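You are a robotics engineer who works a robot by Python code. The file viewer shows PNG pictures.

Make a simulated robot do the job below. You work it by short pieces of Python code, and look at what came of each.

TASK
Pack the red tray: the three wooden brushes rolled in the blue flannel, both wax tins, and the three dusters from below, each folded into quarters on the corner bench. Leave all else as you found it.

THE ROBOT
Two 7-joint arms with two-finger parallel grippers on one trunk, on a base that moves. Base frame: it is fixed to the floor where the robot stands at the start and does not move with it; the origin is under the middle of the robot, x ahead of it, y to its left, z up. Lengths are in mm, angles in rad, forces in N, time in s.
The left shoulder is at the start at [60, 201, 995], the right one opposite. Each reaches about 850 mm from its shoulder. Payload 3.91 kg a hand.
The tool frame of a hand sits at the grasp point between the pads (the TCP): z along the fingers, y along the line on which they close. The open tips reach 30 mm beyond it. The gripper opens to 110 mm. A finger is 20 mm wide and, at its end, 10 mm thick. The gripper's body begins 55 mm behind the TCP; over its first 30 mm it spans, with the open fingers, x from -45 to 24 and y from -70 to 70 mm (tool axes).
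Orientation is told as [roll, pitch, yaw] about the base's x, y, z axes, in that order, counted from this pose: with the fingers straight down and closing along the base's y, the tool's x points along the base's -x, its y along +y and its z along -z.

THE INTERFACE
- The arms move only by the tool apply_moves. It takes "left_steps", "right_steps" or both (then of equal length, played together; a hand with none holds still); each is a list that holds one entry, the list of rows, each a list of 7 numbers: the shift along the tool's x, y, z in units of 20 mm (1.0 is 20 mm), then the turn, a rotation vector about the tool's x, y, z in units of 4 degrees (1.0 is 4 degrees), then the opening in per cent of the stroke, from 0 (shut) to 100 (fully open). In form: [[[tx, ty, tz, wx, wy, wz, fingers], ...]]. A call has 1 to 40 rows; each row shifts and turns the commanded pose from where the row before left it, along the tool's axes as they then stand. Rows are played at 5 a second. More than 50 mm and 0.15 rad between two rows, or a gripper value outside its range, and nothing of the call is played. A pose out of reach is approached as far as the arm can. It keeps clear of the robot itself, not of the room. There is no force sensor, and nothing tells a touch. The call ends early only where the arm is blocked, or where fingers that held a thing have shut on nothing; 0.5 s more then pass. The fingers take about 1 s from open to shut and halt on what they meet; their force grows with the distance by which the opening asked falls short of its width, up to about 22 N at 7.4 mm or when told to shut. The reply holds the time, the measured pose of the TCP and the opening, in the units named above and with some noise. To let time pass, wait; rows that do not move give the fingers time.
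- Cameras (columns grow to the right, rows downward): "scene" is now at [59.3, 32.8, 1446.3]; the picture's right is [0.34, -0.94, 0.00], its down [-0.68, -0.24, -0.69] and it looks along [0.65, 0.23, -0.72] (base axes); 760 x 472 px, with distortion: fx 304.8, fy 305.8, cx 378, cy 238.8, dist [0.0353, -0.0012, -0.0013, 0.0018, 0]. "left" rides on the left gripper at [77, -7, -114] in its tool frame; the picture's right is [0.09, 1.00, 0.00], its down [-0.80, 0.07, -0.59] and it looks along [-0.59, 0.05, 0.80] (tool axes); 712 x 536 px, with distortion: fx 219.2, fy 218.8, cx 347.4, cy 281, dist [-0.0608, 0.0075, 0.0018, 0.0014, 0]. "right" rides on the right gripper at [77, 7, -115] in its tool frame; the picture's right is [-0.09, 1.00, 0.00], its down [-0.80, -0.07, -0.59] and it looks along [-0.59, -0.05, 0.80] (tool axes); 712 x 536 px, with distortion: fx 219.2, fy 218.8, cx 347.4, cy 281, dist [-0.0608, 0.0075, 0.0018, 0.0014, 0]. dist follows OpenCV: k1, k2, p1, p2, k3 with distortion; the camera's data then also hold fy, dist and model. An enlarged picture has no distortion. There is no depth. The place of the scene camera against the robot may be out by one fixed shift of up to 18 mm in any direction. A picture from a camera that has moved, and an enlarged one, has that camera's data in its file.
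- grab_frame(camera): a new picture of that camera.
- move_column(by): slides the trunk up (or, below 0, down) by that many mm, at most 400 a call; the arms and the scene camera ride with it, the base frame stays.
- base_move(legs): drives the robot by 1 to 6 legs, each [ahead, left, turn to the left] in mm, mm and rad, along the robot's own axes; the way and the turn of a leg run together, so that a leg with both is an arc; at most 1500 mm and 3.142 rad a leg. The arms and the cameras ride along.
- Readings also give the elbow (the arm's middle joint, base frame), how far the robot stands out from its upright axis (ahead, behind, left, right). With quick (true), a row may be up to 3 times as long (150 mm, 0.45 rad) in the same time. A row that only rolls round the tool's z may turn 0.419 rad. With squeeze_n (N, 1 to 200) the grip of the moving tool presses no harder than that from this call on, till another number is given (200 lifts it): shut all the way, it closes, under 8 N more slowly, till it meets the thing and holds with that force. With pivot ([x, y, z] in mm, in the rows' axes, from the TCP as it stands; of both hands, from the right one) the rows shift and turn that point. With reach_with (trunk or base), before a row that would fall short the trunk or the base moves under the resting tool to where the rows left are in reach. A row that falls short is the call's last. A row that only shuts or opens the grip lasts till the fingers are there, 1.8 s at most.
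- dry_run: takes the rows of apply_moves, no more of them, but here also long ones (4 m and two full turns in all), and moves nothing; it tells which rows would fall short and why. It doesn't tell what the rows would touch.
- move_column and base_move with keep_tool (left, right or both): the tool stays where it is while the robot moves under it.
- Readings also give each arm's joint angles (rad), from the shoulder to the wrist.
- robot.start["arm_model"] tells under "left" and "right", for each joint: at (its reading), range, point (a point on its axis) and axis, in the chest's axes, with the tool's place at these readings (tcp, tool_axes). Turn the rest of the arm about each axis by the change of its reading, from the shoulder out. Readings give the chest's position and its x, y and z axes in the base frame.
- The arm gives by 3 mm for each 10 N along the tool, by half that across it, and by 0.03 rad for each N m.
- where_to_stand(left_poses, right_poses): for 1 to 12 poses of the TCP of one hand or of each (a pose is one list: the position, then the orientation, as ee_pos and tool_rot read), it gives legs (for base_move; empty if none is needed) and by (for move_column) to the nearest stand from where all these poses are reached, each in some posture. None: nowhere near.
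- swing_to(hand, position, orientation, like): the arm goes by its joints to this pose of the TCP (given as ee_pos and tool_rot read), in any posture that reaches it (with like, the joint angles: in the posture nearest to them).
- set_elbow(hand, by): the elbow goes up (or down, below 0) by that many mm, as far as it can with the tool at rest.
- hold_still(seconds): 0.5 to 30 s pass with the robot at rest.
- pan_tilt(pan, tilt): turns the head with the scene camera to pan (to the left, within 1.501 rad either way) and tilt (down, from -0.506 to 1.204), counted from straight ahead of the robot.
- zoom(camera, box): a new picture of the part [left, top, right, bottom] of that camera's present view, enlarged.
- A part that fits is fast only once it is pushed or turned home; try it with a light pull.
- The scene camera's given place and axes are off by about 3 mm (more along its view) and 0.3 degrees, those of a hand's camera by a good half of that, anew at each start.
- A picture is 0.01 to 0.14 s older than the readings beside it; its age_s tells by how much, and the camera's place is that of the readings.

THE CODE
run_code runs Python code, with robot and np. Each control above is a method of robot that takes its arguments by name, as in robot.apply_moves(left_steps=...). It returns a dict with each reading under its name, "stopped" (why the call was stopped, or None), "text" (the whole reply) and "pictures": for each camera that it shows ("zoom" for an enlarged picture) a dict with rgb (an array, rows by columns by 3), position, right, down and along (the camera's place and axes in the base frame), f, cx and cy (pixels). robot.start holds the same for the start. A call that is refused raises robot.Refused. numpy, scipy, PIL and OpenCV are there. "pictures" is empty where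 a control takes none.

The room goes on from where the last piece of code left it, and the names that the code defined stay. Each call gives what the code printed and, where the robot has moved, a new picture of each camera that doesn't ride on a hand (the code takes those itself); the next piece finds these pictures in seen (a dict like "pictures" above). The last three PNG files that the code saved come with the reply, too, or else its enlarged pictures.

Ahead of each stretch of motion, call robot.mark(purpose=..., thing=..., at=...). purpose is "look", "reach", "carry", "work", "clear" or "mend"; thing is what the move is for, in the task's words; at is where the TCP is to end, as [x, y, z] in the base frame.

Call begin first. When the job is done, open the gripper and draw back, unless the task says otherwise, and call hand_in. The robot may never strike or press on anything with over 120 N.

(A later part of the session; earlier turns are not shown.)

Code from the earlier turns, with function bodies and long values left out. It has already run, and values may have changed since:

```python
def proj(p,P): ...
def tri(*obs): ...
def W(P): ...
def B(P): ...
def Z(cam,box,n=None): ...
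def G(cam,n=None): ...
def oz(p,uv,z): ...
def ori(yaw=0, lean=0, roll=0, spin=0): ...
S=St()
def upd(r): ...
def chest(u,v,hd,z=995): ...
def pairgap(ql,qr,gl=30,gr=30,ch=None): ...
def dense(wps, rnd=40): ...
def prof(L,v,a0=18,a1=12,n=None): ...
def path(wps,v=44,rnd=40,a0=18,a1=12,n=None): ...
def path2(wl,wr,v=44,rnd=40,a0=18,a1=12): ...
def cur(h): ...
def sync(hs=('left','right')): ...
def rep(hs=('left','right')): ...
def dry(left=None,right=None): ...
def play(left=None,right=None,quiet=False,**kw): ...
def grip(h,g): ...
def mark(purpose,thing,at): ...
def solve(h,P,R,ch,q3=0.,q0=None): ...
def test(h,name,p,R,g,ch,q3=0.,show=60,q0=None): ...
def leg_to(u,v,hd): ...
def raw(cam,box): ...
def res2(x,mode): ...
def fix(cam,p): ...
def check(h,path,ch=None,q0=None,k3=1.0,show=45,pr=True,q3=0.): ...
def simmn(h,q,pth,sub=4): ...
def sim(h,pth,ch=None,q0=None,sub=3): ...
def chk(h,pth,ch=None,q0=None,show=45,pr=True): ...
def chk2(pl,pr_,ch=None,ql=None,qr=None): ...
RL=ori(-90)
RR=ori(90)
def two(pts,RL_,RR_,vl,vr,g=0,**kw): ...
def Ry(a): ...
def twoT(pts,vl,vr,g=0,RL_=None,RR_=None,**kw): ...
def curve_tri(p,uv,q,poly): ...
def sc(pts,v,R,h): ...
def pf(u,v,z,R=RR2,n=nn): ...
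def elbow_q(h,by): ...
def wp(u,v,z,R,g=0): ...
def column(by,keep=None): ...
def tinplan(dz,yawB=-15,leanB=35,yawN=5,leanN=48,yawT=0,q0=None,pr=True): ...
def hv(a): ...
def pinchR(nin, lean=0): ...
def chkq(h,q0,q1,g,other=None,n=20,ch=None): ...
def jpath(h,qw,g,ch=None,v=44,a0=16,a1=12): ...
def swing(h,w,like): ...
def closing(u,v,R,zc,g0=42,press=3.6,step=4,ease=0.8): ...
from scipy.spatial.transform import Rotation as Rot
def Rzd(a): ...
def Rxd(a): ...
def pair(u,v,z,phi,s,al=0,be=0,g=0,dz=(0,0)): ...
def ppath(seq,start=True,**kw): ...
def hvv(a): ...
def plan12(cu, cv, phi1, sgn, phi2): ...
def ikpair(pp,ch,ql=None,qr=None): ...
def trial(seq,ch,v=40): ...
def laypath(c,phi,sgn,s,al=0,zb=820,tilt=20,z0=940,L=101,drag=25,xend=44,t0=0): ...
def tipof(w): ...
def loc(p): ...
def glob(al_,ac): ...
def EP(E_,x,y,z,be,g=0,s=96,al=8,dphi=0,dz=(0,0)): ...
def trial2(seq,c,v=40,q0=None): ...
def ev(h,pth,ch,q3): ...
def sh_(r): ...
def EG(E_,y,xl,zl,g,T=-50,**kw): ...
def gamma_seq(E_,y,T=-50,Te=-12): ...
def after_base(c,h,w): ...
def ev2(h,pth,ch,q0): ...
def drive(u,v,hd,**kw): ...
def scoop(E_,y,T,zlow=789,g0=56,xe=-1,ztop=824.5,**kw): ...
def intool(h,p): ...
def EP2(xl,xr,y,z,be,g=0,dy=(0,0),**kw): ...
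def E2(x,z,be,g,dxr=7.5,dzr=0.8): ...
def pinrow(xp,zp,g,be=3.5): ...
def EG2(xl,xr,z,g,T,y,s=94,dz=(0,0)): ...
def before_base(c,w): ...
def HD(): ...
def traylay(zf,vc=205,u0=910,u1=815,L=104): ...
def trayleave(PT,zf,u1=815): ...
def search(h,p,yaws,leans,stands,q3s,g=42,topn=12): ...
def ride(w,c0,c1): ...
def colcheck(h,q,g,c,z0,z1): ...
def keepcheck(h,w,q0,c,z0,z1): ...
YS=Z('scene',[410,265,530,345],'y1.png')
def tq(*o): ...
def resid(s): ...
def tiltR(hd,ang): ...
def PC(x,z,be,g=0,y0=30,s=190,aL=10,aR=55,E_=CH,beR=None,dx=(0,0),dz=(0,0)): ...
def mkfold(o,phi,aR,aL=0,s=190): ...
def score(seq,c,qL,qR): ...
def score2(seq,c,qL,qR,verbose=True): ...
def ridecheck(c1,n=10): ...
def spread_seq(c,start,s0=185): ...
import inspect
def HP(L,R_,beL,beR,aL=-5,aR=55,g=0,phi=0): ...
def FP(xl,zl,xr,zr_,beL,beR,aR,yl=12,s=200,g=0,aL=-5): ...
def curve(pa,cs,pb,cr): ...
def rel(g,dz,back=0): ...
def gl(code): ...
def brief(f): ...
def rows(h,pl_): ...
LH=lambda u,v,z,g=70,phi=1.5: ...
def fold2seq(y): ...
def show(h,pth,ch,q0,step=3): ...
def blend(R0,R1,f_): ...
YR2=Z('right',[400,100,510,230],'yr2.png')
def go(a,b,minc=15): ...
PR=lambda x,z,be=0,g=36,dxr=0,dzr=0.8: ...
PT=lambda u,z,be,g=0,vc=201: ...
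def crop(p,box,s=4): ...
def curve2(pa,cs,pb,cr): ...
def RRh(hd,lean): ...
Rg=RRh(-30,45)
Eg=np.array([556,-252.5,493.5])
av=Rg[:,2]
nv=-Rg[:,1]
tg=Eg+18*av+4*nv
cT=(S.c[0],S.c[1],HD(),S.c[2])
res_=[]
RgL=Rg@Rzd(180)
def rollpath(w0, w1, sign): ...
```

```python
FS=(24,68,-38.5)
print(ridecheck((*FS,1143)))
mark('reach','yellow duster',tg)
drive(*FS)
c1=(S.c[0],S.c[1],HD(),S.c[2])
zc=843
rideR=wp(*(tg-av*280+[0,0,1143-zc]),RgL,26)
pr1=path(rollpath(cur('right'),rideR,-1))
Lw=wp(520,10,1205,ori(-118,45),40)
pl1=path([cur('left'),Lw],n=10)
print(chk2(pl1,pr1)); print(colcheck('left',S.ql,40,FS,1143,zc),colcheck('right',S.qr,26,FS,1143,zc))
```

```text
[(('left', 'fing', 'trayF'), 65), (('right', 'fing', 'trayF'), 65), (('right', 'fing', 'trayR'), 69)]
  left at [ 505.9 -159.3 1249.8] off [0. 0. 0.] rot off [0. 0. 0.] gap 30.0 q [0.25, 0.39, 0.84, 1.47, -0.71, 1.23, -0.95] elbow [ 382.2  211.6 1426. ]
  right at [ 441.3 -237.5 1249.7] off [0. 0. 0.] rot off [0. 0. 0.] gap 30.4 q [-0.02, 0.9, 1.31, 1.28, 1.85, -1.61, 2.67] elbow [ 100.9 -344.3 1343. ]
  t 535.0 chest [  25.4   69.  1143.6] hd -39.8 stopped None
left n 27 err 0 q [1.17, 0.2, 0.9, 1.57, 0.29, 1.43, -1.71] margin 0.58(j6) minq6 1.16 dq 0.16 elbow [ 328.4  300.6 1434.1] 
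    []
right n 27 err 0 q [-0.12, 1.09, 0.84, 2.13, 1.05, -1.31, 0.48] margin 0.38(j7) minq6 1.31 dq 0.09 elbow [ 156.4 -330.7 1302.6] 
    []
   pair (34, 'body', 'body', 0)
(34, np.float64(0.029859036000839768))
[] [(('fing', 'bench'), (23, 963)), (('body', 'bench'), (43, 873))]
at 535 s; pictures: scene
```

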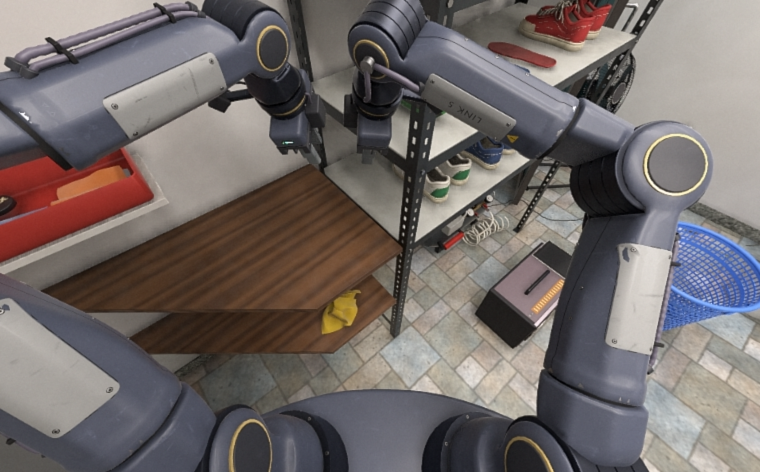

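```python
zs=Z('scene',[305,275,385,345],'zs.png')
FS=(S.c[0],S.c[1],HD())
print(colcheck('left',S.ql,40,FS,1143,zc),colcheck('right',S.qr,26,FS,1143,zc))
dry(left=pl1+[pl1[-1]]*(len(pr1)-len(pl1)),right=pr1)
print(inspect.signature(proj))
for P_ in [(444,-52,819.5),(548.4,-263,488.2),(518,-59.6,463)]: print(proj(zs,B(np.array(P_))))
```

```text
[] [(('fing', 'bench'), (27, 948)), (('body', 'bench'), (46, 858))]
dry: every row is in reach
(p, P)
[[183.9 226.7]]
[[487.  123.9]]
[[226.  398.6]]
at 535 s; pictures: scene, zs.png
```

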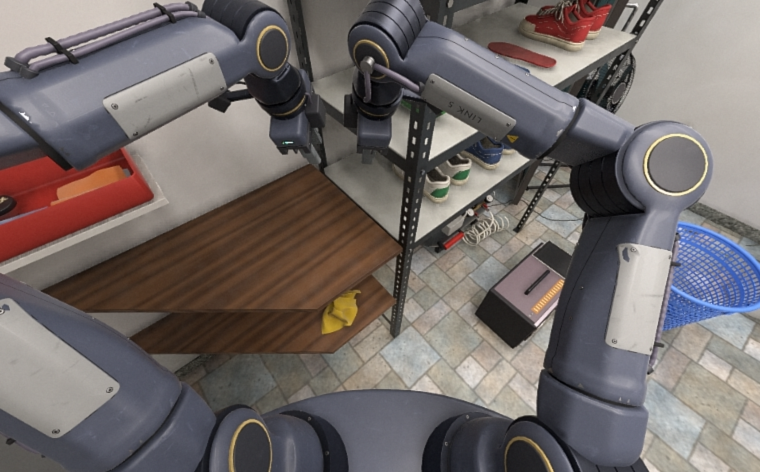

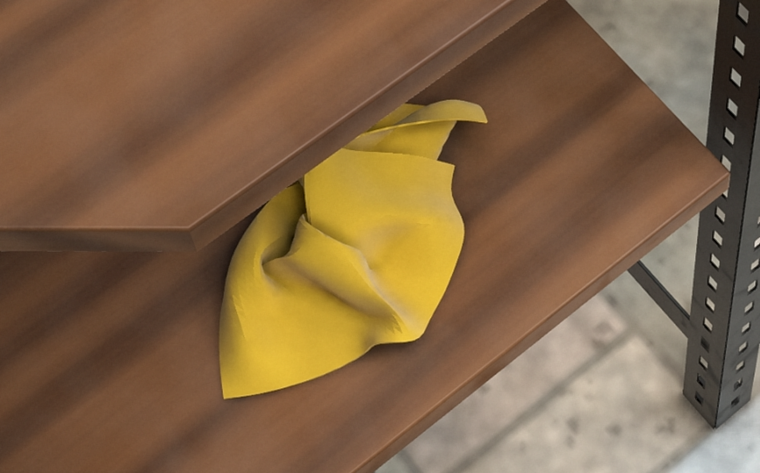

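```python
mark('reach','yellow duster (raised corner)',tg)
play(left=pl1,right=pr1)
print(colcheck('left',S.q['left'],40,FS,1143,zc),colcheck('right',S.q['right'],26,FS,1143,zc))
assert min([x[1][0] for x in colcheck('left',S.q['left'],40,FS,1143,zc)+colcheck('right',S.q['right'],26,FS,1143,zc)]+[99])>18
column(-300)
pr=G('right','r.png')
```

```text
left at [ 530.7   29.3 1225.8] off [ 0.8  0.6 -0.4] rot off [-0.2 -0.2 -0. ] gap 39.9 q [1.15, 0.19, 0.88, 1.57, 0.31, 1.43, -1.73] elbow [ 325.7  299.6 1436. ]
  right at [ 380.  -150.  1002.7] off [ 0.4  0.6 -0.1] rot off [ 0.2 -0.1 -0. ] gap 27.4 q [-0.12, 1.08, 0.84, 2.13, 1.05, -1.31, 0.49] elbow [ 154.4 -329.8 1305. ]
  t 540.7 chest [  25.7   69.7 1143.4] hd -39.7 stopped None
[] [(('fing', 'bench'), (28, 948)), (('body', 'bench'), (48, 843))]
  left at [530.4  29.2 926.7] off [0.4 0.5 0.5] rot off [-0.2 -0.2 -0. ] gap 39.9 q [1.18, 0.2, 0.92, 1.57, 0.3, 1.43, -1.72] elbow [ 326.6  302.5 1135. ]
  right at [ 380.1 -150.2  703.4] off [0.5 0.5 0.6] rot off [ 0.1 -0.3  0. ] gap 27.4 q [-0.11, 1.09, 0.84, 2.13, 1.04, -1.31, 0.48] elbow [ 155.4 -330.2 1004. ]
  t 544.9 chest [ 25.1  69.9 843.7] hd -39.7 stopped None
at 545 s; pictures: scene, r.png
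```

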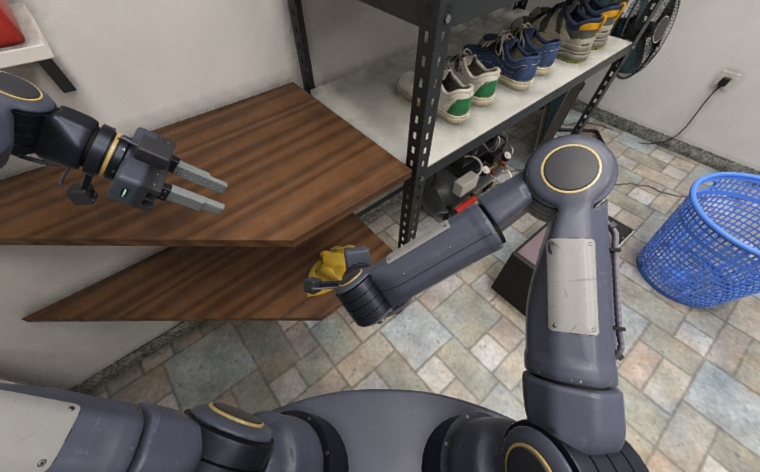

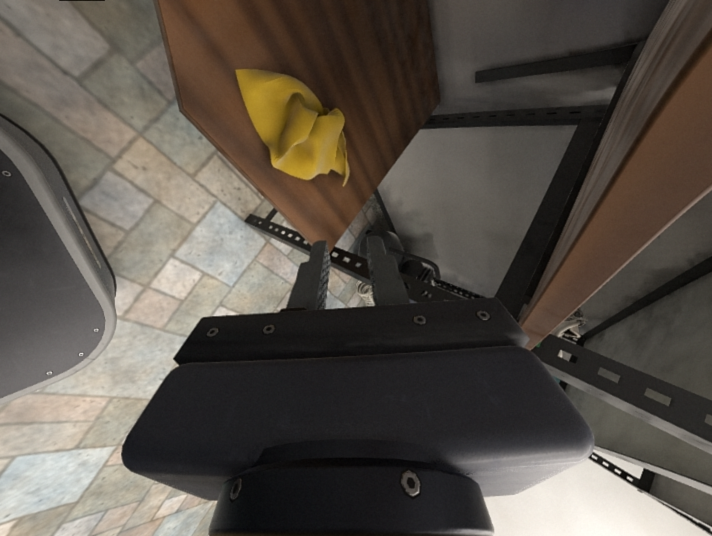

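```python
Y3=Z('right',[270,100,390,210],'y3.png')
# roll so that the upper finger leans to the right (like the flap's normal)
for sg in (1,-1):
    Rt=RgL@Rzd(10*sg); 
    if (Rt[:,1]*np.sign(Rt[2,1]))@np.array([0.5,0.866,0])<0: RgY=Rt
print(np.round(RgY,2))
pr2=path([cur('right'),wp(*(tg-av*65),RgY,26)],v=40)
chk('right',pr2,show=60); dry(right=pr2)
play(right=pr2)
Y4=Z('right',[250,110,450,290],'y4.png')
```

```text
[[ 0.6  0.5  0.6]
 [ 0.8 -0.5 -0.3]
 [ 0.1  0.7 -0.7]]
right n 8 err 0 q [-0.03, 1.5, 0.63, 1.53, 0.74, -0.99, 0.46] margin 0.56(j2) minq6 0.99 dq 0.10 elbow [ 201.4 -337.1  868.6] 
    [('body/bench', 37, 2), ('cam/bench', 50, 2), ('fing/low', 54, 7), ('fore/bench', 55, 5), ('wrist/bench', 59, 4)]
dry: every row is in reach
  right at [ 512.2 -225.6  550.4] off [ 1.   1.1 -0.4] rot off [ 0.1  0.  -0.1] gap 27.4 q [-0.04, 1.5, 0.62, 1.53, 0.74, -0.99, 0.48] elbow [ 202.5 -334.7  872. ]
  t 546.9 chest [ 25.4  69.7 844. ] hd -39.7 stopped None
at 547 s; pictures: scene, y3.png, y4.png
```

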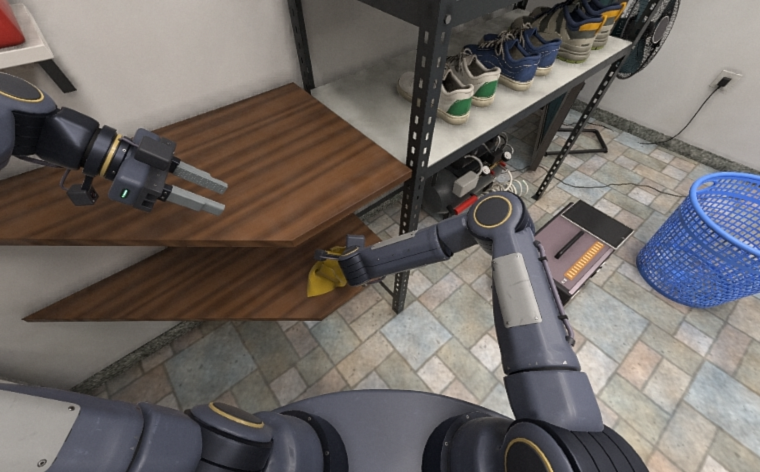

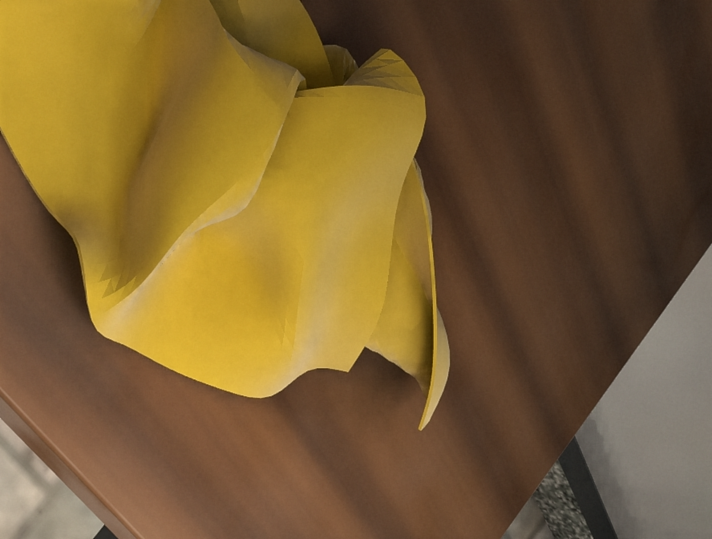

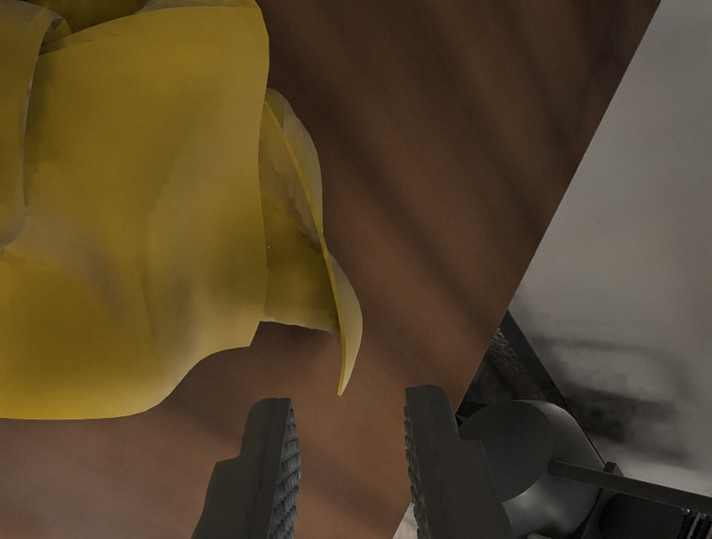

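```python
def T3(*o):
    X,e1=tri(*o); return W(X),e1
Cy,e1=T3((Y4,(341,395)),(Y3,(421,430)),(YR2,(383,1)),(YS,(656,205))); print(Cy,e1)
pts=curve2(Y4,[(344,360),(341,320),(335,280),(326,245)],YR2,[(383,1),(360,29),(335,60),(310,95),(285,135),(263,180),(242,233)])
pts2=curve2(Y4,[(352,372),(361,340),(360,305)],YS,[(657,203),(655,185),(645,168),(625,147),(600,133),(570,126)])
tgt=wp(*tg,RgY,26)
for p in [Cy,*pts,*pts2]: print(np.round((p-tg)@RgY,1))
```

```text
[ 548.5 -262.9  488.8] [0.4 0.6 0.3 1. ]
(344, 360) 0.0 [ 554.8 -249.9  497.7] [345.  47.]
(341, 320) 0.0 [ 561.5 -238.3  501.7] [318.  84.]
(335, 280) 0.0 [ 566.8 -226.9  505.4] [295. 118.]
(326, 245) 0.0 [ 570.9 -217.6  507.1] [280. 144.]
(352, 372) 0.1 [ 558.6 -265.2  486.1] [655. 184.]
(361, 340) 0.1 [ 567.6 -258.9  489.8] [634. 156.]
(360, 305) 0.1 [ 574.8 -249.6  492.1] [605. 136.]
[-14.   -5.9 -15.6]
[  1.1  -2.9 -22.7]
[ 14.9  -2.5 -25.4]
[ 27.6  -2.8 -28.8]
[ 37.5  -4.2 -30.9]
[-10.1  -1.4  -6.6]
[ 0.7  2.7 -6. ]
[12.7  3.3 -6.5]
at 547 s; pictures: none, as the robot has not moved
```

```python
Rg2=RgY@Rot.from_rotvec([0,np.radians(27),0]).as_matrix(); print(np.round(Rg2,2))
tg2=tg+RgY@np.array([5,1,-5.4]); print(tg2)
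for p in [Cy,*pts[:2],*pts2]: print(np.round((p-tg2)@Rg2,1))
pr2=path([cur('right'),wp(*(tg2-Rg2[:,2]*36),Rg2,22),wp(*tg2,Rg2,22)],v=26,rnd=10,a1=6)
chk('right',pr2,show=50); dry(right=pr2)
for w in pr2: print(np.round((tipof(w)-tg2)@Rg2,1))
```

```text
[[ 0.3  0.5  0.8]
 [ 0.9 -0.5  0. ]
 [ 0.4  0.7 -0.6]]
[ 569.7 -254.9  488.7]
[-12.3  -6.9 -17.7]
[  4.4  -3.9 -17.1]
[ 17.9  -3.5 -13.4]
[-12.9  -2.4  -8. ]
[-3.5  1.7 -2.4]
[7.3 2.3 2.5]
right n 10 err 0 q [0.26, 1.65, 0.69, 1.34, 0.21, -0.36, 0.54] margin 0.41(j2) minq6 0.36 dq 0.09 elbow [ 143.8 -388.3  789.6] 
    [('fing/low', 12, 9), ('body/low', 14, 9), ('body/rack', 43, 6)]
dry: every row is in reach
[ 20.1  -0.9 -53. ]
[ 16.5  -0.7 -49.7]
[ 13.   -0.6 -46.5]
[  9.5  -0.4 -43.5]
[  6.   -0.3 -40.7]
[  2.6  -0.1 -38. ]
[  0.1  -0.  -31.4]
[ -0.   -0.  -16.2]
[-0.  -0.  -5.4]
[-0.  0. -0.]
at 547 s; pictures: scene
```

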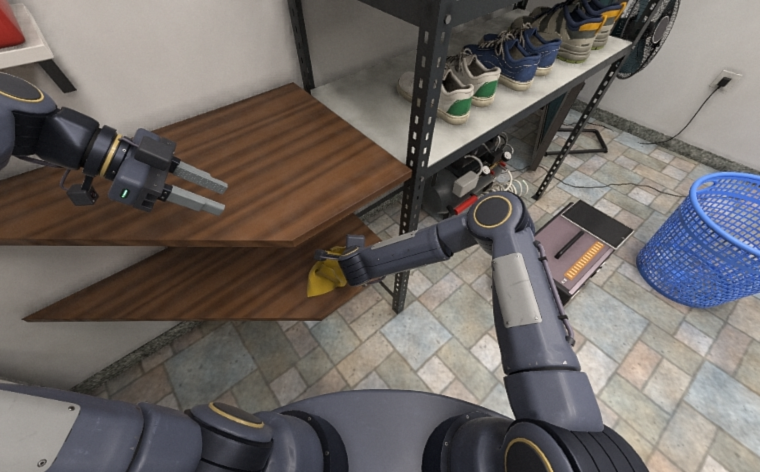

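```python
play(right=pr2)
Y5=Z('right',[280,170,420,290],'y5.png')
```

```text
right at [ 545.7 -255.6  506. ] off [0.6 0.6 0. ] rot off [ 0.1 -0.2 -0.1] gap 21.3 q [0.27, 1.65, 0.69, 1.35, 0.19, -0.37, 0.55] elbow [ 142.9 -388.3  790. ]
  t 549.4 chest [ 25.2  69.6 844. ] hd -39.8 stopped None
at 549 s; pictures: scene, y5.png
```

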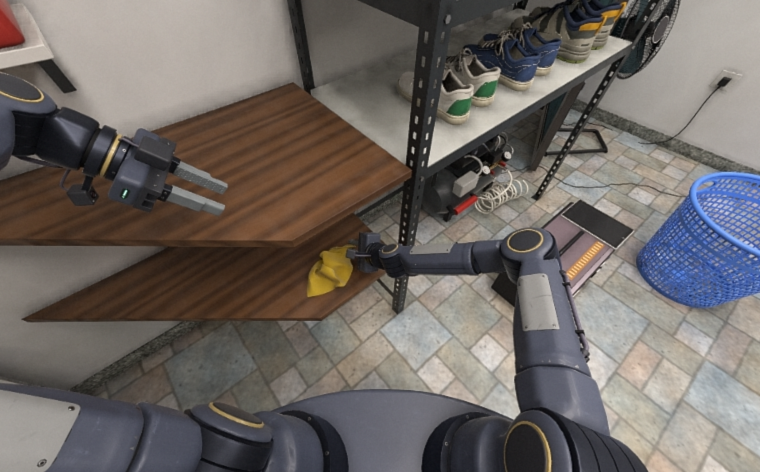

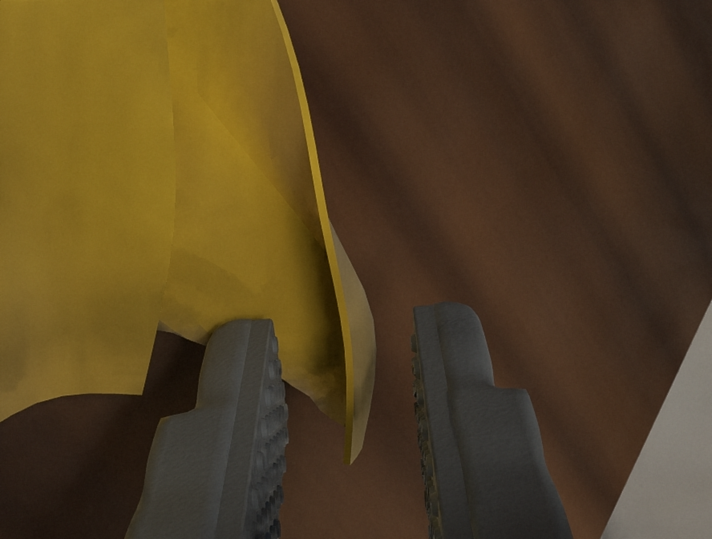

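```python
w0=cur('right')
play(right=[(w0[0],w0[1],0)])
Y5=Z('right',[280,170,420,290],'y5.png')
Rout=blend(Rg2,ori(-5,50),0.55)
po=path([cur('right'),wp(552,-248,520,blend(Rg2,Rout,0.1)),wp(480,-215,600,blend(Rg2,Rout,0.55)),wp(398,-175,690,Rout)],v=34,a0=10)
chk('right',po,show=60); dry(right=po); print(colcheck('right',S.qs[-1],2,FS,843,1043))
```

```text
right at [ 545.6 -255.   505.1] off [ 0.5  1.3 -0.9] rot off [ 0.1 -0.1 -0.1] gap 1.9 q [0.26, 1.65, 0.69, 1.35, 0.19, -0.37, 0.55] elbow [ 142.9 -388.3  789. ]
  t 550.2 chest [ 25.2  69.6 844. ] hd -39.7 stopped None
right n 13 err 0 q [-0.15, 0.75, 0.37, 2.25, 0.39, -0.57, 0.08] margin 0.40(j4) minq6 0.38 dq 0.09 elbow [  82.9 -309.5 1088.2] 
    [('body/low', 23, 0), ('fing/low', 28, 0), ('body/bench', 38, 9), ('body/rack', 47, 0)]
dry: every row is in reach
[(('fing', 'bench'), (36, 933))]
at 550 s; pictures: scene, y5.png
```

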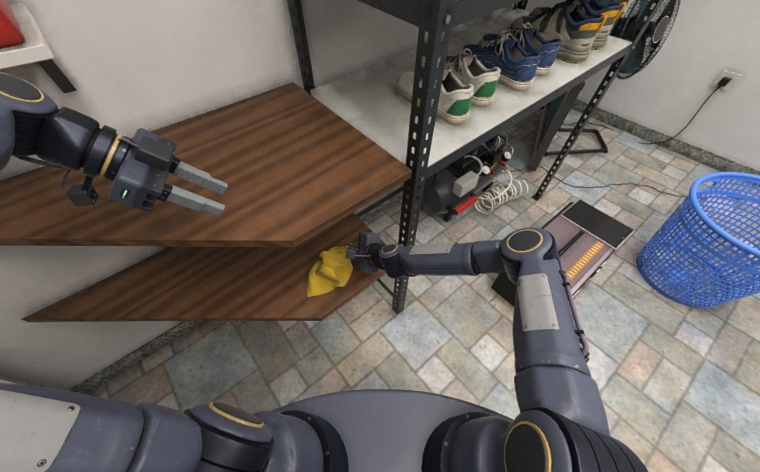

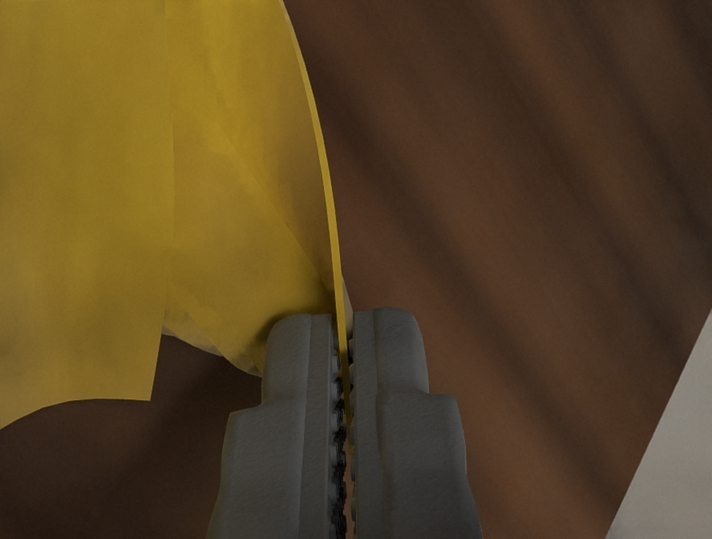

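```python
mark('carry','yellow duster',po[-1][0]+np.array([0,0,200]))
play(right=po)
assert S.g['right']>1.2
cc2=colcheck('right',S.q['right'],2,FS,843,1043)+colcheck('left',S.q['left'],40,FS,843,1043); print(cc2)
assert min([x[1][0] for x in cc2]+[99])>20
column(200)
pr=G('right','r.png'); pl=G('left','l.png')
```

```text
right at [ 375.7 -174.2  708.8] off [ 0.8  0.9 -0.3] rot off [ 0.1  0.1 -0. ] gap 1.9 q [-0.14, 0.75, 0.38, 2.25, 0.4, -0.57, 0.07] elbow [  80.9 -309.9 1087. ]
  t 553.4 chest [ 25.   69.8 843.1] hd -39.7 stopped None
[(('fing', 'bench'), (36, 933))]
  left at [ 530.7   29.3 1125. ] off [ 0.8  0.6 -1.2] rot off [-0.2 -0.1 -0.1] gap 39.9 q [1.18, 0.2, 0.91, 1.57, 0.3, 1.42, -1.72] elbow [ 326.6  302.5 1335. ]
  right at [ 375.7 -174.7  907.9] off [ 0.8  0.5 -1.2] rot off [ 0.2 -0.   0. ] gap 1.9 q [-0.13, 0.75, 0.39, 2.25, 0.4, -0.58, 0.06] elbow [  82.2 -312.5 1286. ]
  t 556.5 chest [  25.3   69.8 1043.8] hd -39.7 stopped None
at 557 s; pictures: scene, r.png, l.png
```

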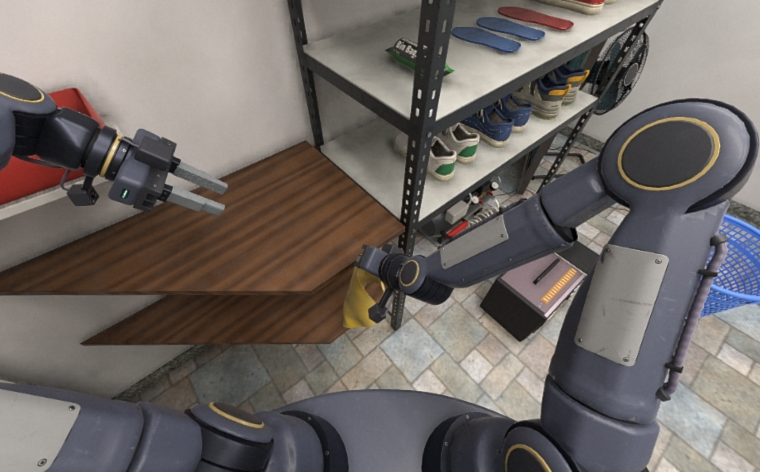

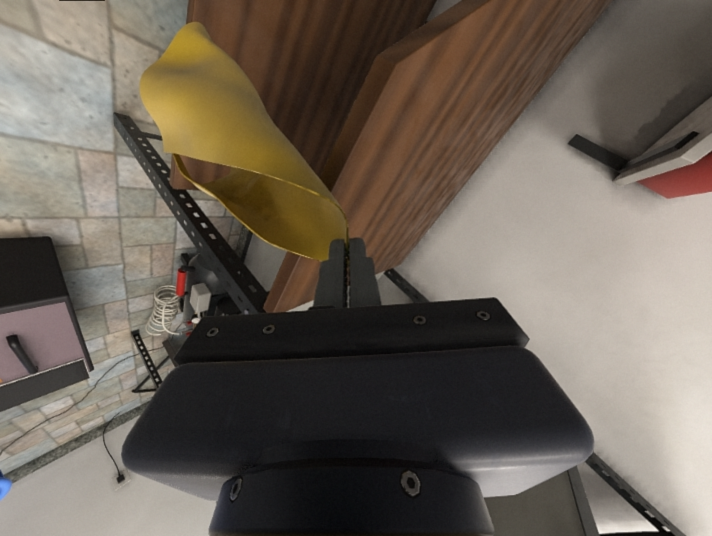

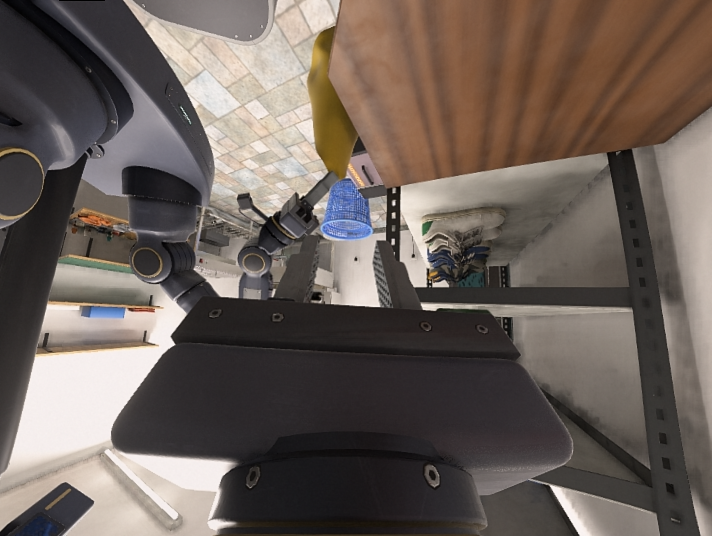

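```python
def VH(u,v,z,phi=0,be=0,al=0,g=0): return wp(u,v,z,Rzd(phi-90)@Ry(be)@Rxd(al)@RL,g)
print(np.round(cur('right')[1],2))
for hp in [VH(470,-110,1195,10,0,12),VH(450,-130,1195,10,0,20)]:
    pu=path([cur('right'),wp(400,-170,1040,blend(cur('right')[1],hp[1],0.42)),hp],v=40)
    q1=show('right',pu,None,S.q['right'],3)
    sq=[VH(452,-60,1060,0,0,5),VH(452,-90,1005,0,0,5),VH(452,-265,902,0,0,5),VH(440,-205,912,0,-8,5),VH(432,-120,836,0,-16,5)]
    pf_=path([hp]+sq); show('right',pf_,None,q1,3)
```

```text
[[-0.4  0.5  0.8]
 [ 0.8  0.6  0. ]
 [-0.4  0.6 -0.6]]
right n 19 err 0 q [-0.76, 0.84, 0.29, 0.67, 2.7, -1.72, 0.02] margin 0.16(j5) minq6 0.39 dq 0.36 elbow [ 135.3 -175.5 1315.7] 
    []
    0 [398.0, -175.0, 899.0] [-0.17, 0.72, 0.38, 2.25, 0.49, -0.55, 0.07]
    3 [400.0, -174.0, 960.0] [-0.49, 0.51, 0.2, 2.15, 1.28, -0.39, -0.16]
    6 [400.0, -171.0, 1022.0] [-0.51, 0.42, 0.3, 1.97, 2.08, -0.62, -0.56]
    9 [415.0, -158.0, 1073.0] [-0.56, 0.46, 0.35, 1.69, 2.36, -0.94, -0.5]
    12 [436.0, -141.0, 1119.0] [-0.64, 0.57, 0.34, 1.36, 2.52, -1.24, -0.32]
    15 [457.0, -122.0, 1166.0] [-0.71, 0.72, 0.31, 0.97, 2.64, -1.53, -0.11]
    18 [470.0, -110.0, 1195.0] [-0.76, 0.84, 0.29, 0.67, 2.7, -1.72, 0.02]
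right n 16 err 0 q [-0.81, 1.08, 0.01, 1.5, 2.44, -0.9, 0.6] margin 0.14(j5) minq6 0.90 dq 0.15 elbow [ 194.  -141.1 1267.6] 
    [('fing/bench', 15, 15)]
    0 [468.0, -104.0, 1179.0] [-0.75, 0.83, 0.29, 0.75, 2.71, -1.67, 0.07]
    3 [453.0, -66.0, 1066.0] [-0.77, 0.85, 0.25, 1.09, 2.72, -1.43, 0.34]
    6 [452.0, -141.0, 975.0] [-0.59, 0.86, 0.21, 1.3, 2.69, -1.19, 0.25]
    9 [452.0, -248.0, 911.0] [-0.39, 0.91, 0.17, 1.31, 2.64, -1.06, 0.07]
    12 [437.0, -171.0, 881.0] [-0.66, 0.95, 0.06, 1.48, 2.5, -0.96, 0.41]
    15 [432.0, -120.0, 836.0] [-0.81, 1.08, 0.01, 1.5, 2.44, -0.9, 0.6]
right n 19 err 0 q [-0.66, 0.63, 0.32, 1.01, 2.73, -1.46, 0.04] margin 0.14(j5) minq6 0.36 dq 0.37 elbow [  74.6 -208.8 1342.5] 
    []
    0 [398.0, -175.0, 899.0] [-0.17, 0.72, 0.38, 2.25, 0.48, -0.55, 0.07]
    3 [399.0, -173.0, 960.0] [-0.45, 0.5, 0.22, 2.17, 1.2, -0.37, -0.09]
    6 [400.0, -171.0, 1022.0] [-0.48, 0.39, 0.3, 2.0, 2.06, -0.53, -0.55]
    9 [411.0, -162.0, 1073.0] [-0.5, 0.41, 0.37, 1.77, 2.37, -0.81, -0.5]
    12 [425.0, -151.0, 1119.0] [-0.56, 0.47, 0.37, 1.51, 2.54, -1.07, -0.33]
    15 [441.0, -138.0, 1166.0] [-0.62, 0.56, 0.34, 1.21, 2.66, -1.32, -0.11]
    18 [450.0, -130.0, 1195.0] [-0.66, 0.63, 0.32, 1.01, 2.73, -1.46, 0.04]
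right n 16 err 0 q [-0.81, 1.08, 0.01, 1.5, 2.43, -0.9, 0.61] margin 0.14(j5) minq6 0.90 dq 0.15 elbow [ 194.1 -141.8 1267.4] 
    [('fing/bench', 15, 15)]
    0 [450.0, -122.0, 1179.0] [-0.67, 0.65, 0.32, 1.04, 2.72, -1.45, 0.08]
    3 [452.0, -68.0, 1070.0] [-0.76, 0.83, 0.26, 1.11, 2.72, -1.42, 0.33]
    6 [452.0, -138.0, 977.0] [-0.6, 0.86, 0.22, 1.3, 2.68, -1.19, 0.26]
    9 [452.0, -247.0, 912.0] [-0.38, 0.91, 0.18, 1.31, 2.64, -1.07, 0.07]
    12 [437.0, -171.0, 882.0] [-0.65, 0.95, 0.07, 1.48, 2.49, -0.96, 0.41]
    15 [432.0, -120.0, 836.0] [-0.81, 1.08, 0.01, 1.5, 2.43, -0.9, 0.61]
at 557 s; pictures: none, as the robot has not moved
```

```python
hp=VH(455,-130,1192,10,0,20)
pu=path([cur('right'),wp(400,-170,1050,blend(cur('right')[1],hp[1],0.42)),hp],v=40)
r_=chk2(None,pu); print(r_)
d_r=robot.dry_run(right_steps=[rows('right',pu)])['text']; print(d_r)
assert 'every row' in d_r and r_[0]>25
mark('carry','yellow duster',pu[-1][0])
play(right=pu)
pr=G('right','r.png'); pl=G('left','l.png')
```

```text
left n 19 err 0 q [1.17, 0.2, 0.91, 1.57, 0.29, 1.42, -1.71] margin 0.58(j6) minq6 1.42 dq 0.00 elbow [ 329.   301.9 1333.6] 
    []
right n 19 err 0 q [-0.66, 0.64, 0.31, 1.0, 2.73, -1.45, 0.03] margin 0.13(j5) minq6 0.35 dq 0.39 elbow [  78.8 -206.7 1341.2] 
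    []
   pair (149, 'body', 'cam', 10)
(np.float64(135.49107045128878), np.float64(0.017567604026702884))
every row is in reach
  right at [ 445.4 -131.1 1220.2] off [0.6 0.7 0. ] rot off [ 0.  -0.2  0.2] gap 1.9 q [-0.56, 0.66, 0.52, 1.01, 2.6, -1.48, 0.1] elbow [  83.2 -226.2 1332. ]
  t 564.2 chest [  25.6   70.  1043. ] hd -39.7 stopped None
at 565 s; pictures: scene, r.png, l.png
```

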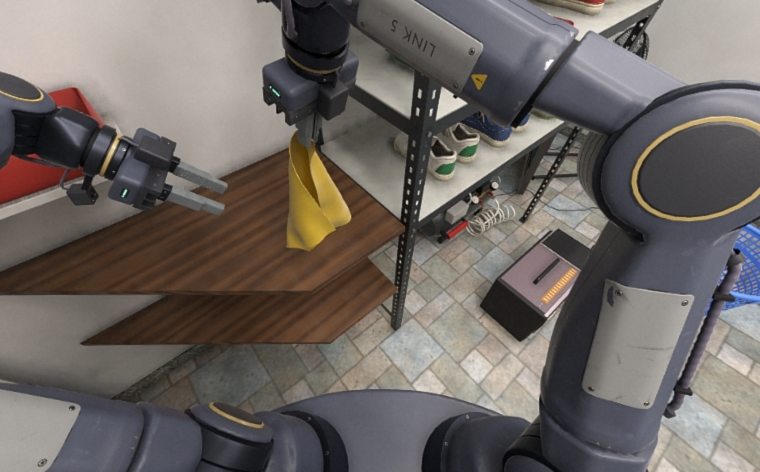

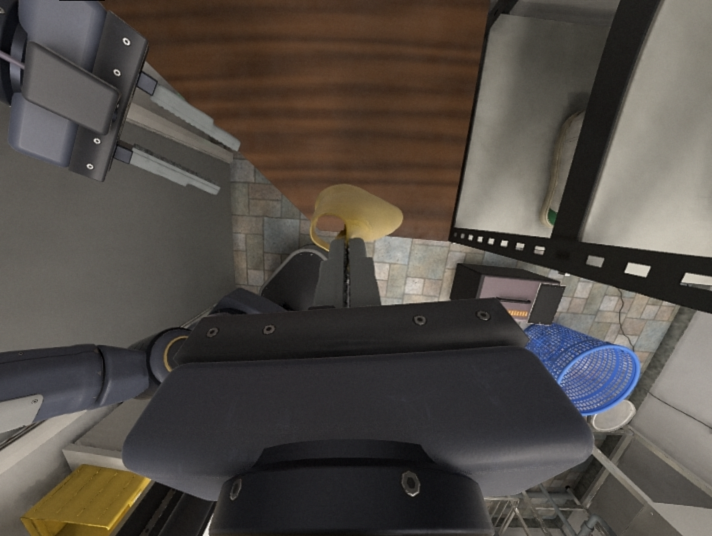

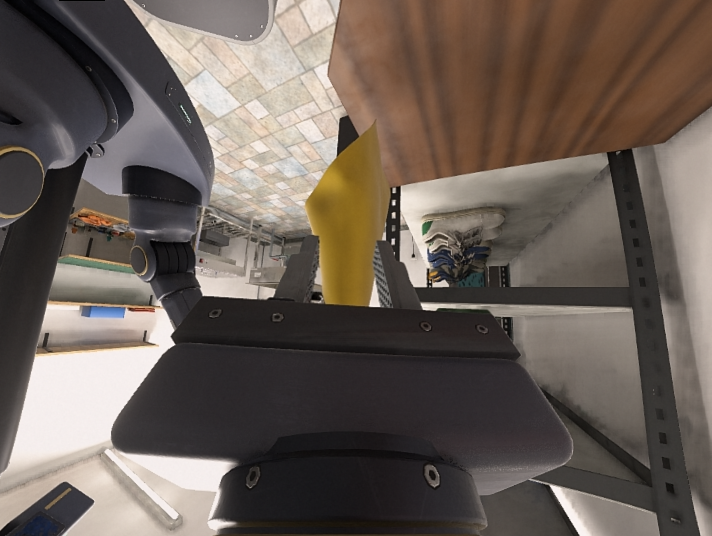

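```python
zs=Z('scene',[255,125,385,260],'zs.png'); zr=Z('right',[290,165,420,270],'zr.png'); zl=Z('left',[260,105,440,305],'zl.png')
```

```text
at 568 s; pictures: zs.png, zr.png, zl.png
```

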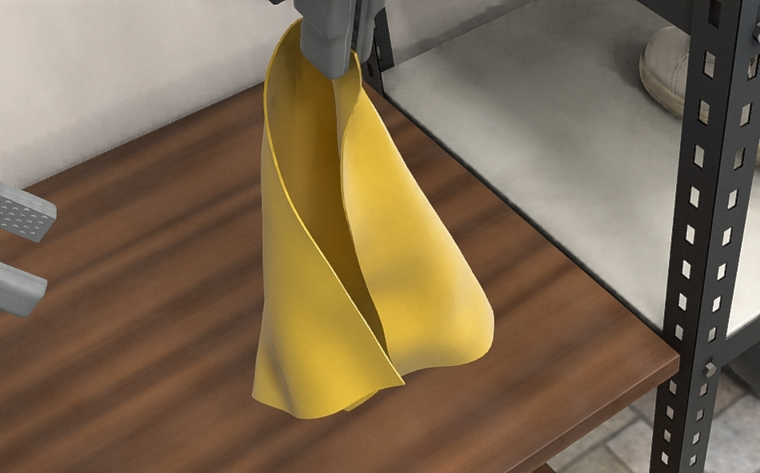

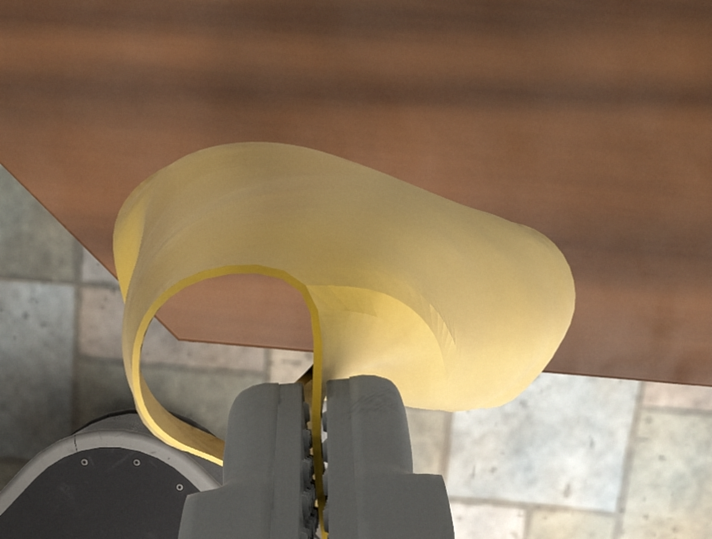

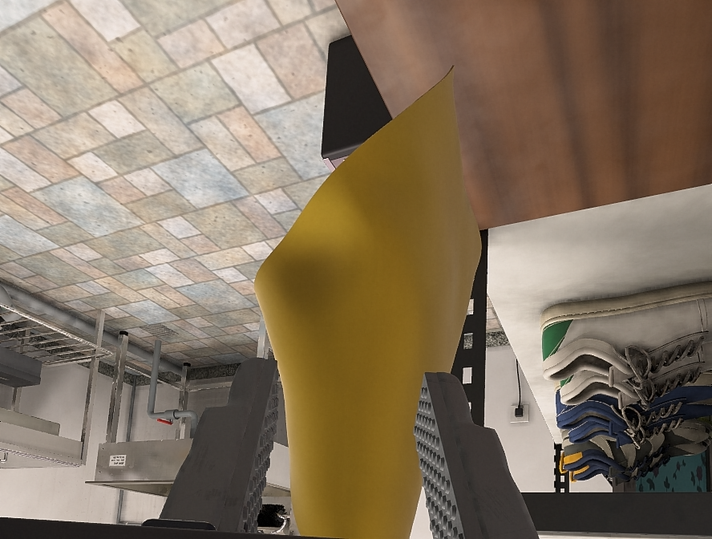

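```python
for z_ in (990,1010,1030): print(oz(zs,(403,383),z_))
print('D',oz(zs,(345,410),970),'A',tq((zs,(252,397)),(zl,(454,66))))
for ph_,pos in [(-105,(530,-190)),(-115,(520,-200)),(-120,(500,-190))]:
    hp2=VH(*pos,1192,ph_,0,-5)
    pu=path([cur('right'),hp2],v=44)
    for yawL in (-50,-65):
        RLs=ori(yawL,60); Bp=np.array([pos[0]+10,pos[1]+35,1005])
        pl1=path([cur('left'),wp(*(Bp-RLs[:,2]*90),RLs,40)],n=len(pu))
        print('---',ph_,pos,yawL); print(chk2(pl1+path([pl1[-1],wp(*(Bp+RLs[:,2]*18),RLs,40)]),pu))
```

```text
[ 433.8 -119.7  990. ]
[ 419. -113. 1010.]
[ 404.3 -106.3 1030. ]
D [453.2 -89.2 970. ] A [527.3 -59.2 932.7] [0.3 0.3]
--- -105 (530, -190) -50
left n 22 err 0 q [2.08, -0.71, 1.93, 2.17, 2.47, 0.56, -2.38] margin 0.17(j1) minq6 0.23 dq 0.38 elbow [ 222.9   45.5 1349.4] 
    []
right n 22 err 376 q [-0.71, 1.53, 0.05, 0.05, 2.82, -1.99, 1.59] margin 0.02(j4) minq6 1.50 dq 0.34 elbow [ 267.7 -131.3 1131. ] 
    []
   pair (-36, 'wrist', 'body', 21)
(-36, np.float64(375.7622916070965))
--- -105 (530, -190) -65
left n 22 err 0 q [0.04, 0.34, 0.01, 2.11, 2.41, 0.3, -2.98] margin 0.02(j7) minq6 0.16 dq 0.61 elbow [ 357.5  202.1 1341.2] 
    []
right n 22 err 376 q [-0.71, 1.53, 0.05, 0.05, 2.82, -1.99, 1.59] margin 0.02(j4) minq6 1.50 dq 0.34 elbow [ 267.7 -131.3 1131. ] 
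    []
   pair (-24, 'body', 'wrist', 20)
(-24, np.float64(375.7622916070965))
--- -115 (520, -200) -50
left n 24 err 0 q [2.03, -0.76, 1.91, 2.17, 2.49, 0.56, -2.34] margin 0.22(j1) minq6 0.22 dq 0.41 elbow [ 207.7   34.8 1345.1] 
    []
right n 24 err 325 q [-0.7, 1.49, 0.04, 0.05, 2.82, -1.99, 1.76] margin 0.02(j4) minq6 1.50 dq 0.28 elbow [ 263.9 -140.  1143. ] 
    []
   pair (-21, 'wrist', 'body', 23)
(-21, np.float64(324.51012429457785))
--- -115 (520, -200) -65
left n 24 err 0 q [-0.12, 0.35, -0.13, 2.12, 2.46, 0.32, -2.98] margin 0.02(j7) minq6 0.20 dq 0.60 elbow [ 348.8  186.7 1346.1] 
    []
right n 24 err 325 q [-0.7, 1.49, 0.04, 0.05, 2.82, -1.99, 1.76] margin 0.02(j4) minq6 1.50 dq 0.28 elbow [ 263.9 -140.  1143. ] 
    []
   pair (-22, 'wrist', 'body', 23)
(-22, np.float64(324.51012429457785))
--- -120 (500, -190) -50
left n 24 err 0 q [1.93, -0.82, 1.81, 2.24, 2.47, 0.61, -2.25] margin 0.20(j4) minq6 0.31 dq 0.29 elbow [ 177.    25.2 1339.4] 
    []
right n 24 err 234 q [-0.7, 1.32, 0.06, 0.05, 2.84, -1.99, 1.93] margin 0.02(j4) minq6 1.50 dq 0.20 elbow [ 241.5 -152.  1195.9] 
    []
   pair (14, 'fing', 'fing', 21)
(14, np.float64(233.8017218356229))
--- -120 (500, -190) -65
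left n 24 err 2 q [-0.26, 0.31, -0.26, 2.2, 2.49, 0.36, -2.98] margin 0.02(j7) minq6 0.22 dq 0.65 elbow [ 331.1  187.2 1354.2] 
    []
right n 24 err 234 q [-0.7, 1.32, 0.06, 0.05, 2.84, -1.99, 1.93] margin 0.02(j4) minq6 1.50 dq 0.20 elbow [ 241.5 -152.  1195.9] 
    []
   pair (13, 'fing', 'fing', 21)
(13, np.float64(233.8017218356229))
at 568 s; pictures: none, as the robot has not moved
```

```python
res_=[]
ch=None
for ph_ in (-110,-130,-150):
  for pos in [(470,-160),(520,-160),(520,-220),(570,-180)]:
    hp2=VH(*pos,1100,ph_,0,0)
    pu=path([cur('right'),hp2],v=44)
    er=ev2('right',pu,None,S.q['right'])
    if er['err']>2: print('no',ph_,pos); continue
    for lean in (45,60):
        yawL=ph_+75-10
        RLs=ori(yawL,lean); Bp=np.array([*pos,0])+Rzd(ph_-10)@np.array([-36,17,0])+[0,0,915]
        pl1=path([cur('left'),wp(*(Bp-RLs[:,2]*90),RLs,40),wp(*(Bp+RLs[:,2]*18),RLs,40)])
        el=ev2('left',pl1,None,S.q['left'])
        pg=pairgap(el['qs'][-1],er['qs'][-1],40,2,None)
        print(ph_,pos,lean,'R mg %.2f cl %d'%(er['mg'],er['cl']),np.round(er['qs'][-1],1),'L mg %.2f q6 %.2f dq %.2f cl %d err %d'%(el['mg'],el['q6'],el['dq'],el['cl'],el['err']),np.round(el['qs'][-1],1),pg)
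```

```text
-110 (470, -160) 45 R mg 0.05 cl 115 [-0.7  0.9  0.1  0.8  2.8 -1.7  2. ] L mg 0.02 q6 0.03 dq 0.72 cl 112 err 6 [ 2.2 -0.7  2.2  2.2 -0.4 -0.3  0.5] (61, 'fore', 'body')
-110 (470, -160) 60 R mg 0.05 cl 115 [-0.7  0.9  0.1  0.8  2.8 -1.7  2. ] L mg 0.02 q6 0.36 dq 0.66 cl 77 err 0 [ 2.1 -1.2  2.   2.3  2.8  0.9 -2.3] (-3, 'upper', 'upper')
-110 (520, -160) 45 R mg 0.02 cl 115 [-0.7  1.3  0.1  0.1  2.7 -2.   1.9] L mg 0.38 q6 0.15 dq 1.43 cl 103 err 0 [ 0.3  0.6  0.4  2.1 -2.2  0.5  1.9] (71, 'wrist', 'fing')
-110 (520, -160) 60 R mg 0.02 cl 115 [-0.7  1.3  0.1  0.1  2.7 -2.   1.9] L mg 0.02 q6 0.31 dq 1.11 cl 65 err 40 [-0.8  0.9 -1.   2.2  2.8  0.8 -2.6] (32, 'fore', 'fore')
no -110 (520, -220)
no -110 (570, -180)
-130 (470, -160) 45 R mg 0.02 cl 125 [-0.7  0.9  0.1  0.8  2.8 -1.7  2.3] L mg 0.38 q6 0.05 dq 0.51 cl 105 err 0 [ 0.   0.5  0.1  2.1 -0.  -0.2 -0.5] (71, 'wrist', 'fing')
-130 (470, -160) 60 R mg 0.02 cl 125 [-0.7  0.9  0.1  0.8  2.8 -1.7  2.3] L mg 0.02 q6 0.33 dq 1.21 cl 67 err 13 [-0.4  0.7 -0.6  2.2  2.5  0.8 -3. ] (87, 'fore', 'body')
-130 (520, -160) 45 R mg 0.02 cl 125 [-0.7  1.3  0.1  0.1  2.8 -2.   2.2] L mg 0.52 q6 0.02 dq 0.29 cl 103 err 0 [ 0.2  0.5  0.2  2.   0.  -0.1 -0.7] (71, 'wrist', 'fing')
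-130 (520, -160) 60 R mg 0.02 cl 125 [-0.7  1.3  0.1  0.1  2.8 -2.   2.2] L mg 0.35 q6 0.17 dq 0.64 cl 64 err 0 [ 1.1  1.2  1.3  2.1  0.8 -0.7 -2.2] (104, 'wrist', 'fing')
no -130 (520, -220)
no -130 (570, -180)
-150 (470, -160) 45 R mg 0.02 cl 133 [-0.7  0.9  0.1  0.8  2.8 -1.7  2.7] L mg 0.60 q6 0.12 dq 0.25 cl 103 err 0 [ 0.5  0.6  0.5  2.   0.1  0.1 -1.1] (71, 'wrist', 'fing')
-150 (470, -160) 60 R mg 0.02 cl 133 [-0.7  0.9  0.1  0.8  2.8 -1.7  2.7] L mg 0.48 q6 0.01 dq 0.25 cl 64 err 0 [ 1.   0.9  1.   2.1  0.8 -0.1 -2.2] (104, 'wrist', 'fing')
-150 (520, -160) 45 R mg 0.02 cl 133 [-0.7  1.3  0.1  0.1  2.8 -2.   2.6] L mg 0.67 q6 0.25 dq 0.23 cl 103 err 0 [ 0.5  0.7  0.5  1.8  0.   0.2 -1.1] (71, 'wrist', 'fing')
-150 (520, -160) 60 R mg 0.02 cl 133 [-0.7  1.3  0.1  0.1  2.8 -2.   2.6] L mg 0.65 q6 0.11 dq 0.22 cl 64 err 0 [ 0.9  0.8  0.8  1.9  0.6  0.1 -1.9] (104, 'wrist', 'fing')
no -150 (520, -220)
no -150 (570, -180)
at 568 s; pictures: none, as the robot has not moved
```

```python
R0=cur('right')[1]
for roll,pos in [(130,(500,-170,1115))]:
    hp2=wp(*pos,R0@Rzd(roll)); print(np.round(hp2[1],2))
    pu=path([cur('right'),hp2],v=44)
    for yawL,lean in [(-85,50),(-75,50),(-70,45),(-95,55)]:
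        RLs=ori(yawL,lean); Bp=np.array([pos[0]+35,pos[1]+15,925])
        pl1=path([cur('left'),wp(*(Bp-RLs[:,2]*120),RLs,40)],n=len(pu))
        print('---',yawL,lean); print(chk2(pl1+path([pl1[-1],wp(*(Bp+RLs[:,2]*18),RLs,40)]),pu))
```

```text
[[-0.5 -0.8  0.3]
 [-0.9  0.5  0.1]
 [-0.2 -0.3 -0.9]]
--- -85 50
left n 25 err 0 q [0.66, 0.63, 0.64, 1.94, 0.35, 0.15, -1.45] margin 0.60(j6) minq6 0.15 dq 0.13 elbow [ 452.8  245.6 1258.3] 
    []
right n 25 err 0 q [-0.64, 0.74, 0.12, 1.04, 2.84, -1.26, 2.16] margin 0.02(j5) minq6 1.26 dq 0.12 elbow [ 109.9 -206.8 1324.1] 
    []
   pair (99, 'body', 'fing', 21)
(99, np.float64(0.04207650610069977))
--- -75 50
left n 25 err 0 q [0.62, 0.61, 0.64, 2.02, 0.56, -0.06, -1.51] margin 0.46(j4) minq6 0.00 dq 0.16 elbow [ 447.7  240.  1265.6] 
    []
right n 25 err 0 q [-0.64, 0.74, 0.12, 1.04, 2.84, -1.26, 2.16] margin 0.02(j5) minq6 1.26 dq 0.12 elbow [ 109.9 -206.8 1324.1] 
    []
   pair (95, 'body', 'fing', 21)
(95, np.float64(0.041415629263058445))
--- -70 45
left n 25 err 0 q [0.27, 0.52, 0.27, 2.02, -0.12, -0.03, -0.6] margin 0.48(j4) minq6 0.01 dq 0.24 elbow [ 413.6  193.3 1304.1] 
    []
right n 25 err 0 q [-0.64, 0.74, 0.12, 1.04, 2.84, -1.26, 2.16] margin 0.02(j5) minq6 1.26 dq 0.12 elbow [ 109.9 -206.8 1324.1] 
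    []
   pair (81, 'body', 'fing', 21)
(81, np.float64(0.041415629263058445))
--- -95 55
left n 25 err 0 q [0.78, 0.72, 0.73, 1.86, 0.39, 0.33, -1.68] margin 0.60(j6) minq6 0.33 dq 0.10 elbow [ 470.6  265.1 1228. ] 
    []
right n 25 err 0 q [-0.64, 0.74, 0.12, 1.04, 2.84, -1.26, 2.16] margin 0.02(j5) minq6 1.26 dq 0.12 elbow [ 109.9 -206.8 1324.1] 
    []
   pair (113, 'body', 'fing', 22)
(np.float64(86.95346307398768), np.float64(0.041415629263058445))
at 568 s; pictures: none, as the robot has not moved
```

```python
hp2=wp(500,-170,1115,R0@Rzd(130)); pu=path([cur('right'),hp2],v=44)
for by in (0,-40,-70):
    q=elbow_q('right',by); print(by,np.round(q,2))
    chk('right',pu,None,q); q1=S.qs[-1].copy()
    sq=[VH(452,-60,1060,0,0,8),VH(452,-90,1005,0,0,8),VH(452,-265,902,0,0,8),VH(440,-205,912,0,-8,8),VH(432,-120,836,0,-16,8)]
    chk('right',path([hp2]+sq),None,q1)
RLs=ori(-88,50); Bp=np.array([535,-155,925])
pl1=path([cur('left'),wp(*(Bp-RLs[:,2]*130),RLs,40)],n=len(pu))
dry(left=pl1,right=pu)
```

```text
0 [-0.6  0.7  0.5  1.   2.6 -1.5  0.1]
right n 19 err 0 q [-0.64, 0.74, 0.12, 1.04, 2.84, -1.26, 2.16] margin 0.02(j5) minq6 1.26 dq 0.12 elbow [ 109.9 -206.8 1324.1] 
    []
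right n 28 err 0 q [-0.66, 1.07, 0.22, 1.56, 2.17, -0.95, 0.78] margin 0.02(j5) minq6 0.95 dq 0.16 elbow [ 195.2 -183.4 1258.2] 
    [('fing/bench', 15, 27)]
-40 [-0.3  0.8  1.1  1.   2.2 -1.6  0.3]
right n 19 err 0 q [-0.38, 0.82, 0.69, 1.04, 2.42, -1.37, 2.36] margin 0.38(j6) minq6 1.37 dq 0.13 elbow [ 123.  -265.2 1290.4] 
    []
right n 28 err 0 q [-0.36, 1.2, 0.69, 1.56, 1.79, -1.25, 0.92] margin 0.44(j6) minq6 1.25 dq 0.15 elbow [ 209.1 -262.7 1195.2] 
    [('fing/bench', 15, 27)]
-70 [-0.3  0.9  1.3  1.   2.  -1.8  0.3]
right n 19 err 0 q [-0.25, 0.94, 1.05, 1.04, 2.13, -1.49, 2.47] margin 0.26(j6) minq6 1.49 dq 0.13 elbow [ 141.4 -296.  1253.9] 
    []
right n 28 err 0 q [-0.23, 1.34, 0.94, 1.56, 1.59, -1.45, 0.95] margin 0.31(j6) minq6 1.44 dq 0.14 elbow [ 215.8 -294.9 1140.5] 
    [('fing/bench', 15, 27)]
dry: every row is in reach
at 571 s; pictures: scene
```

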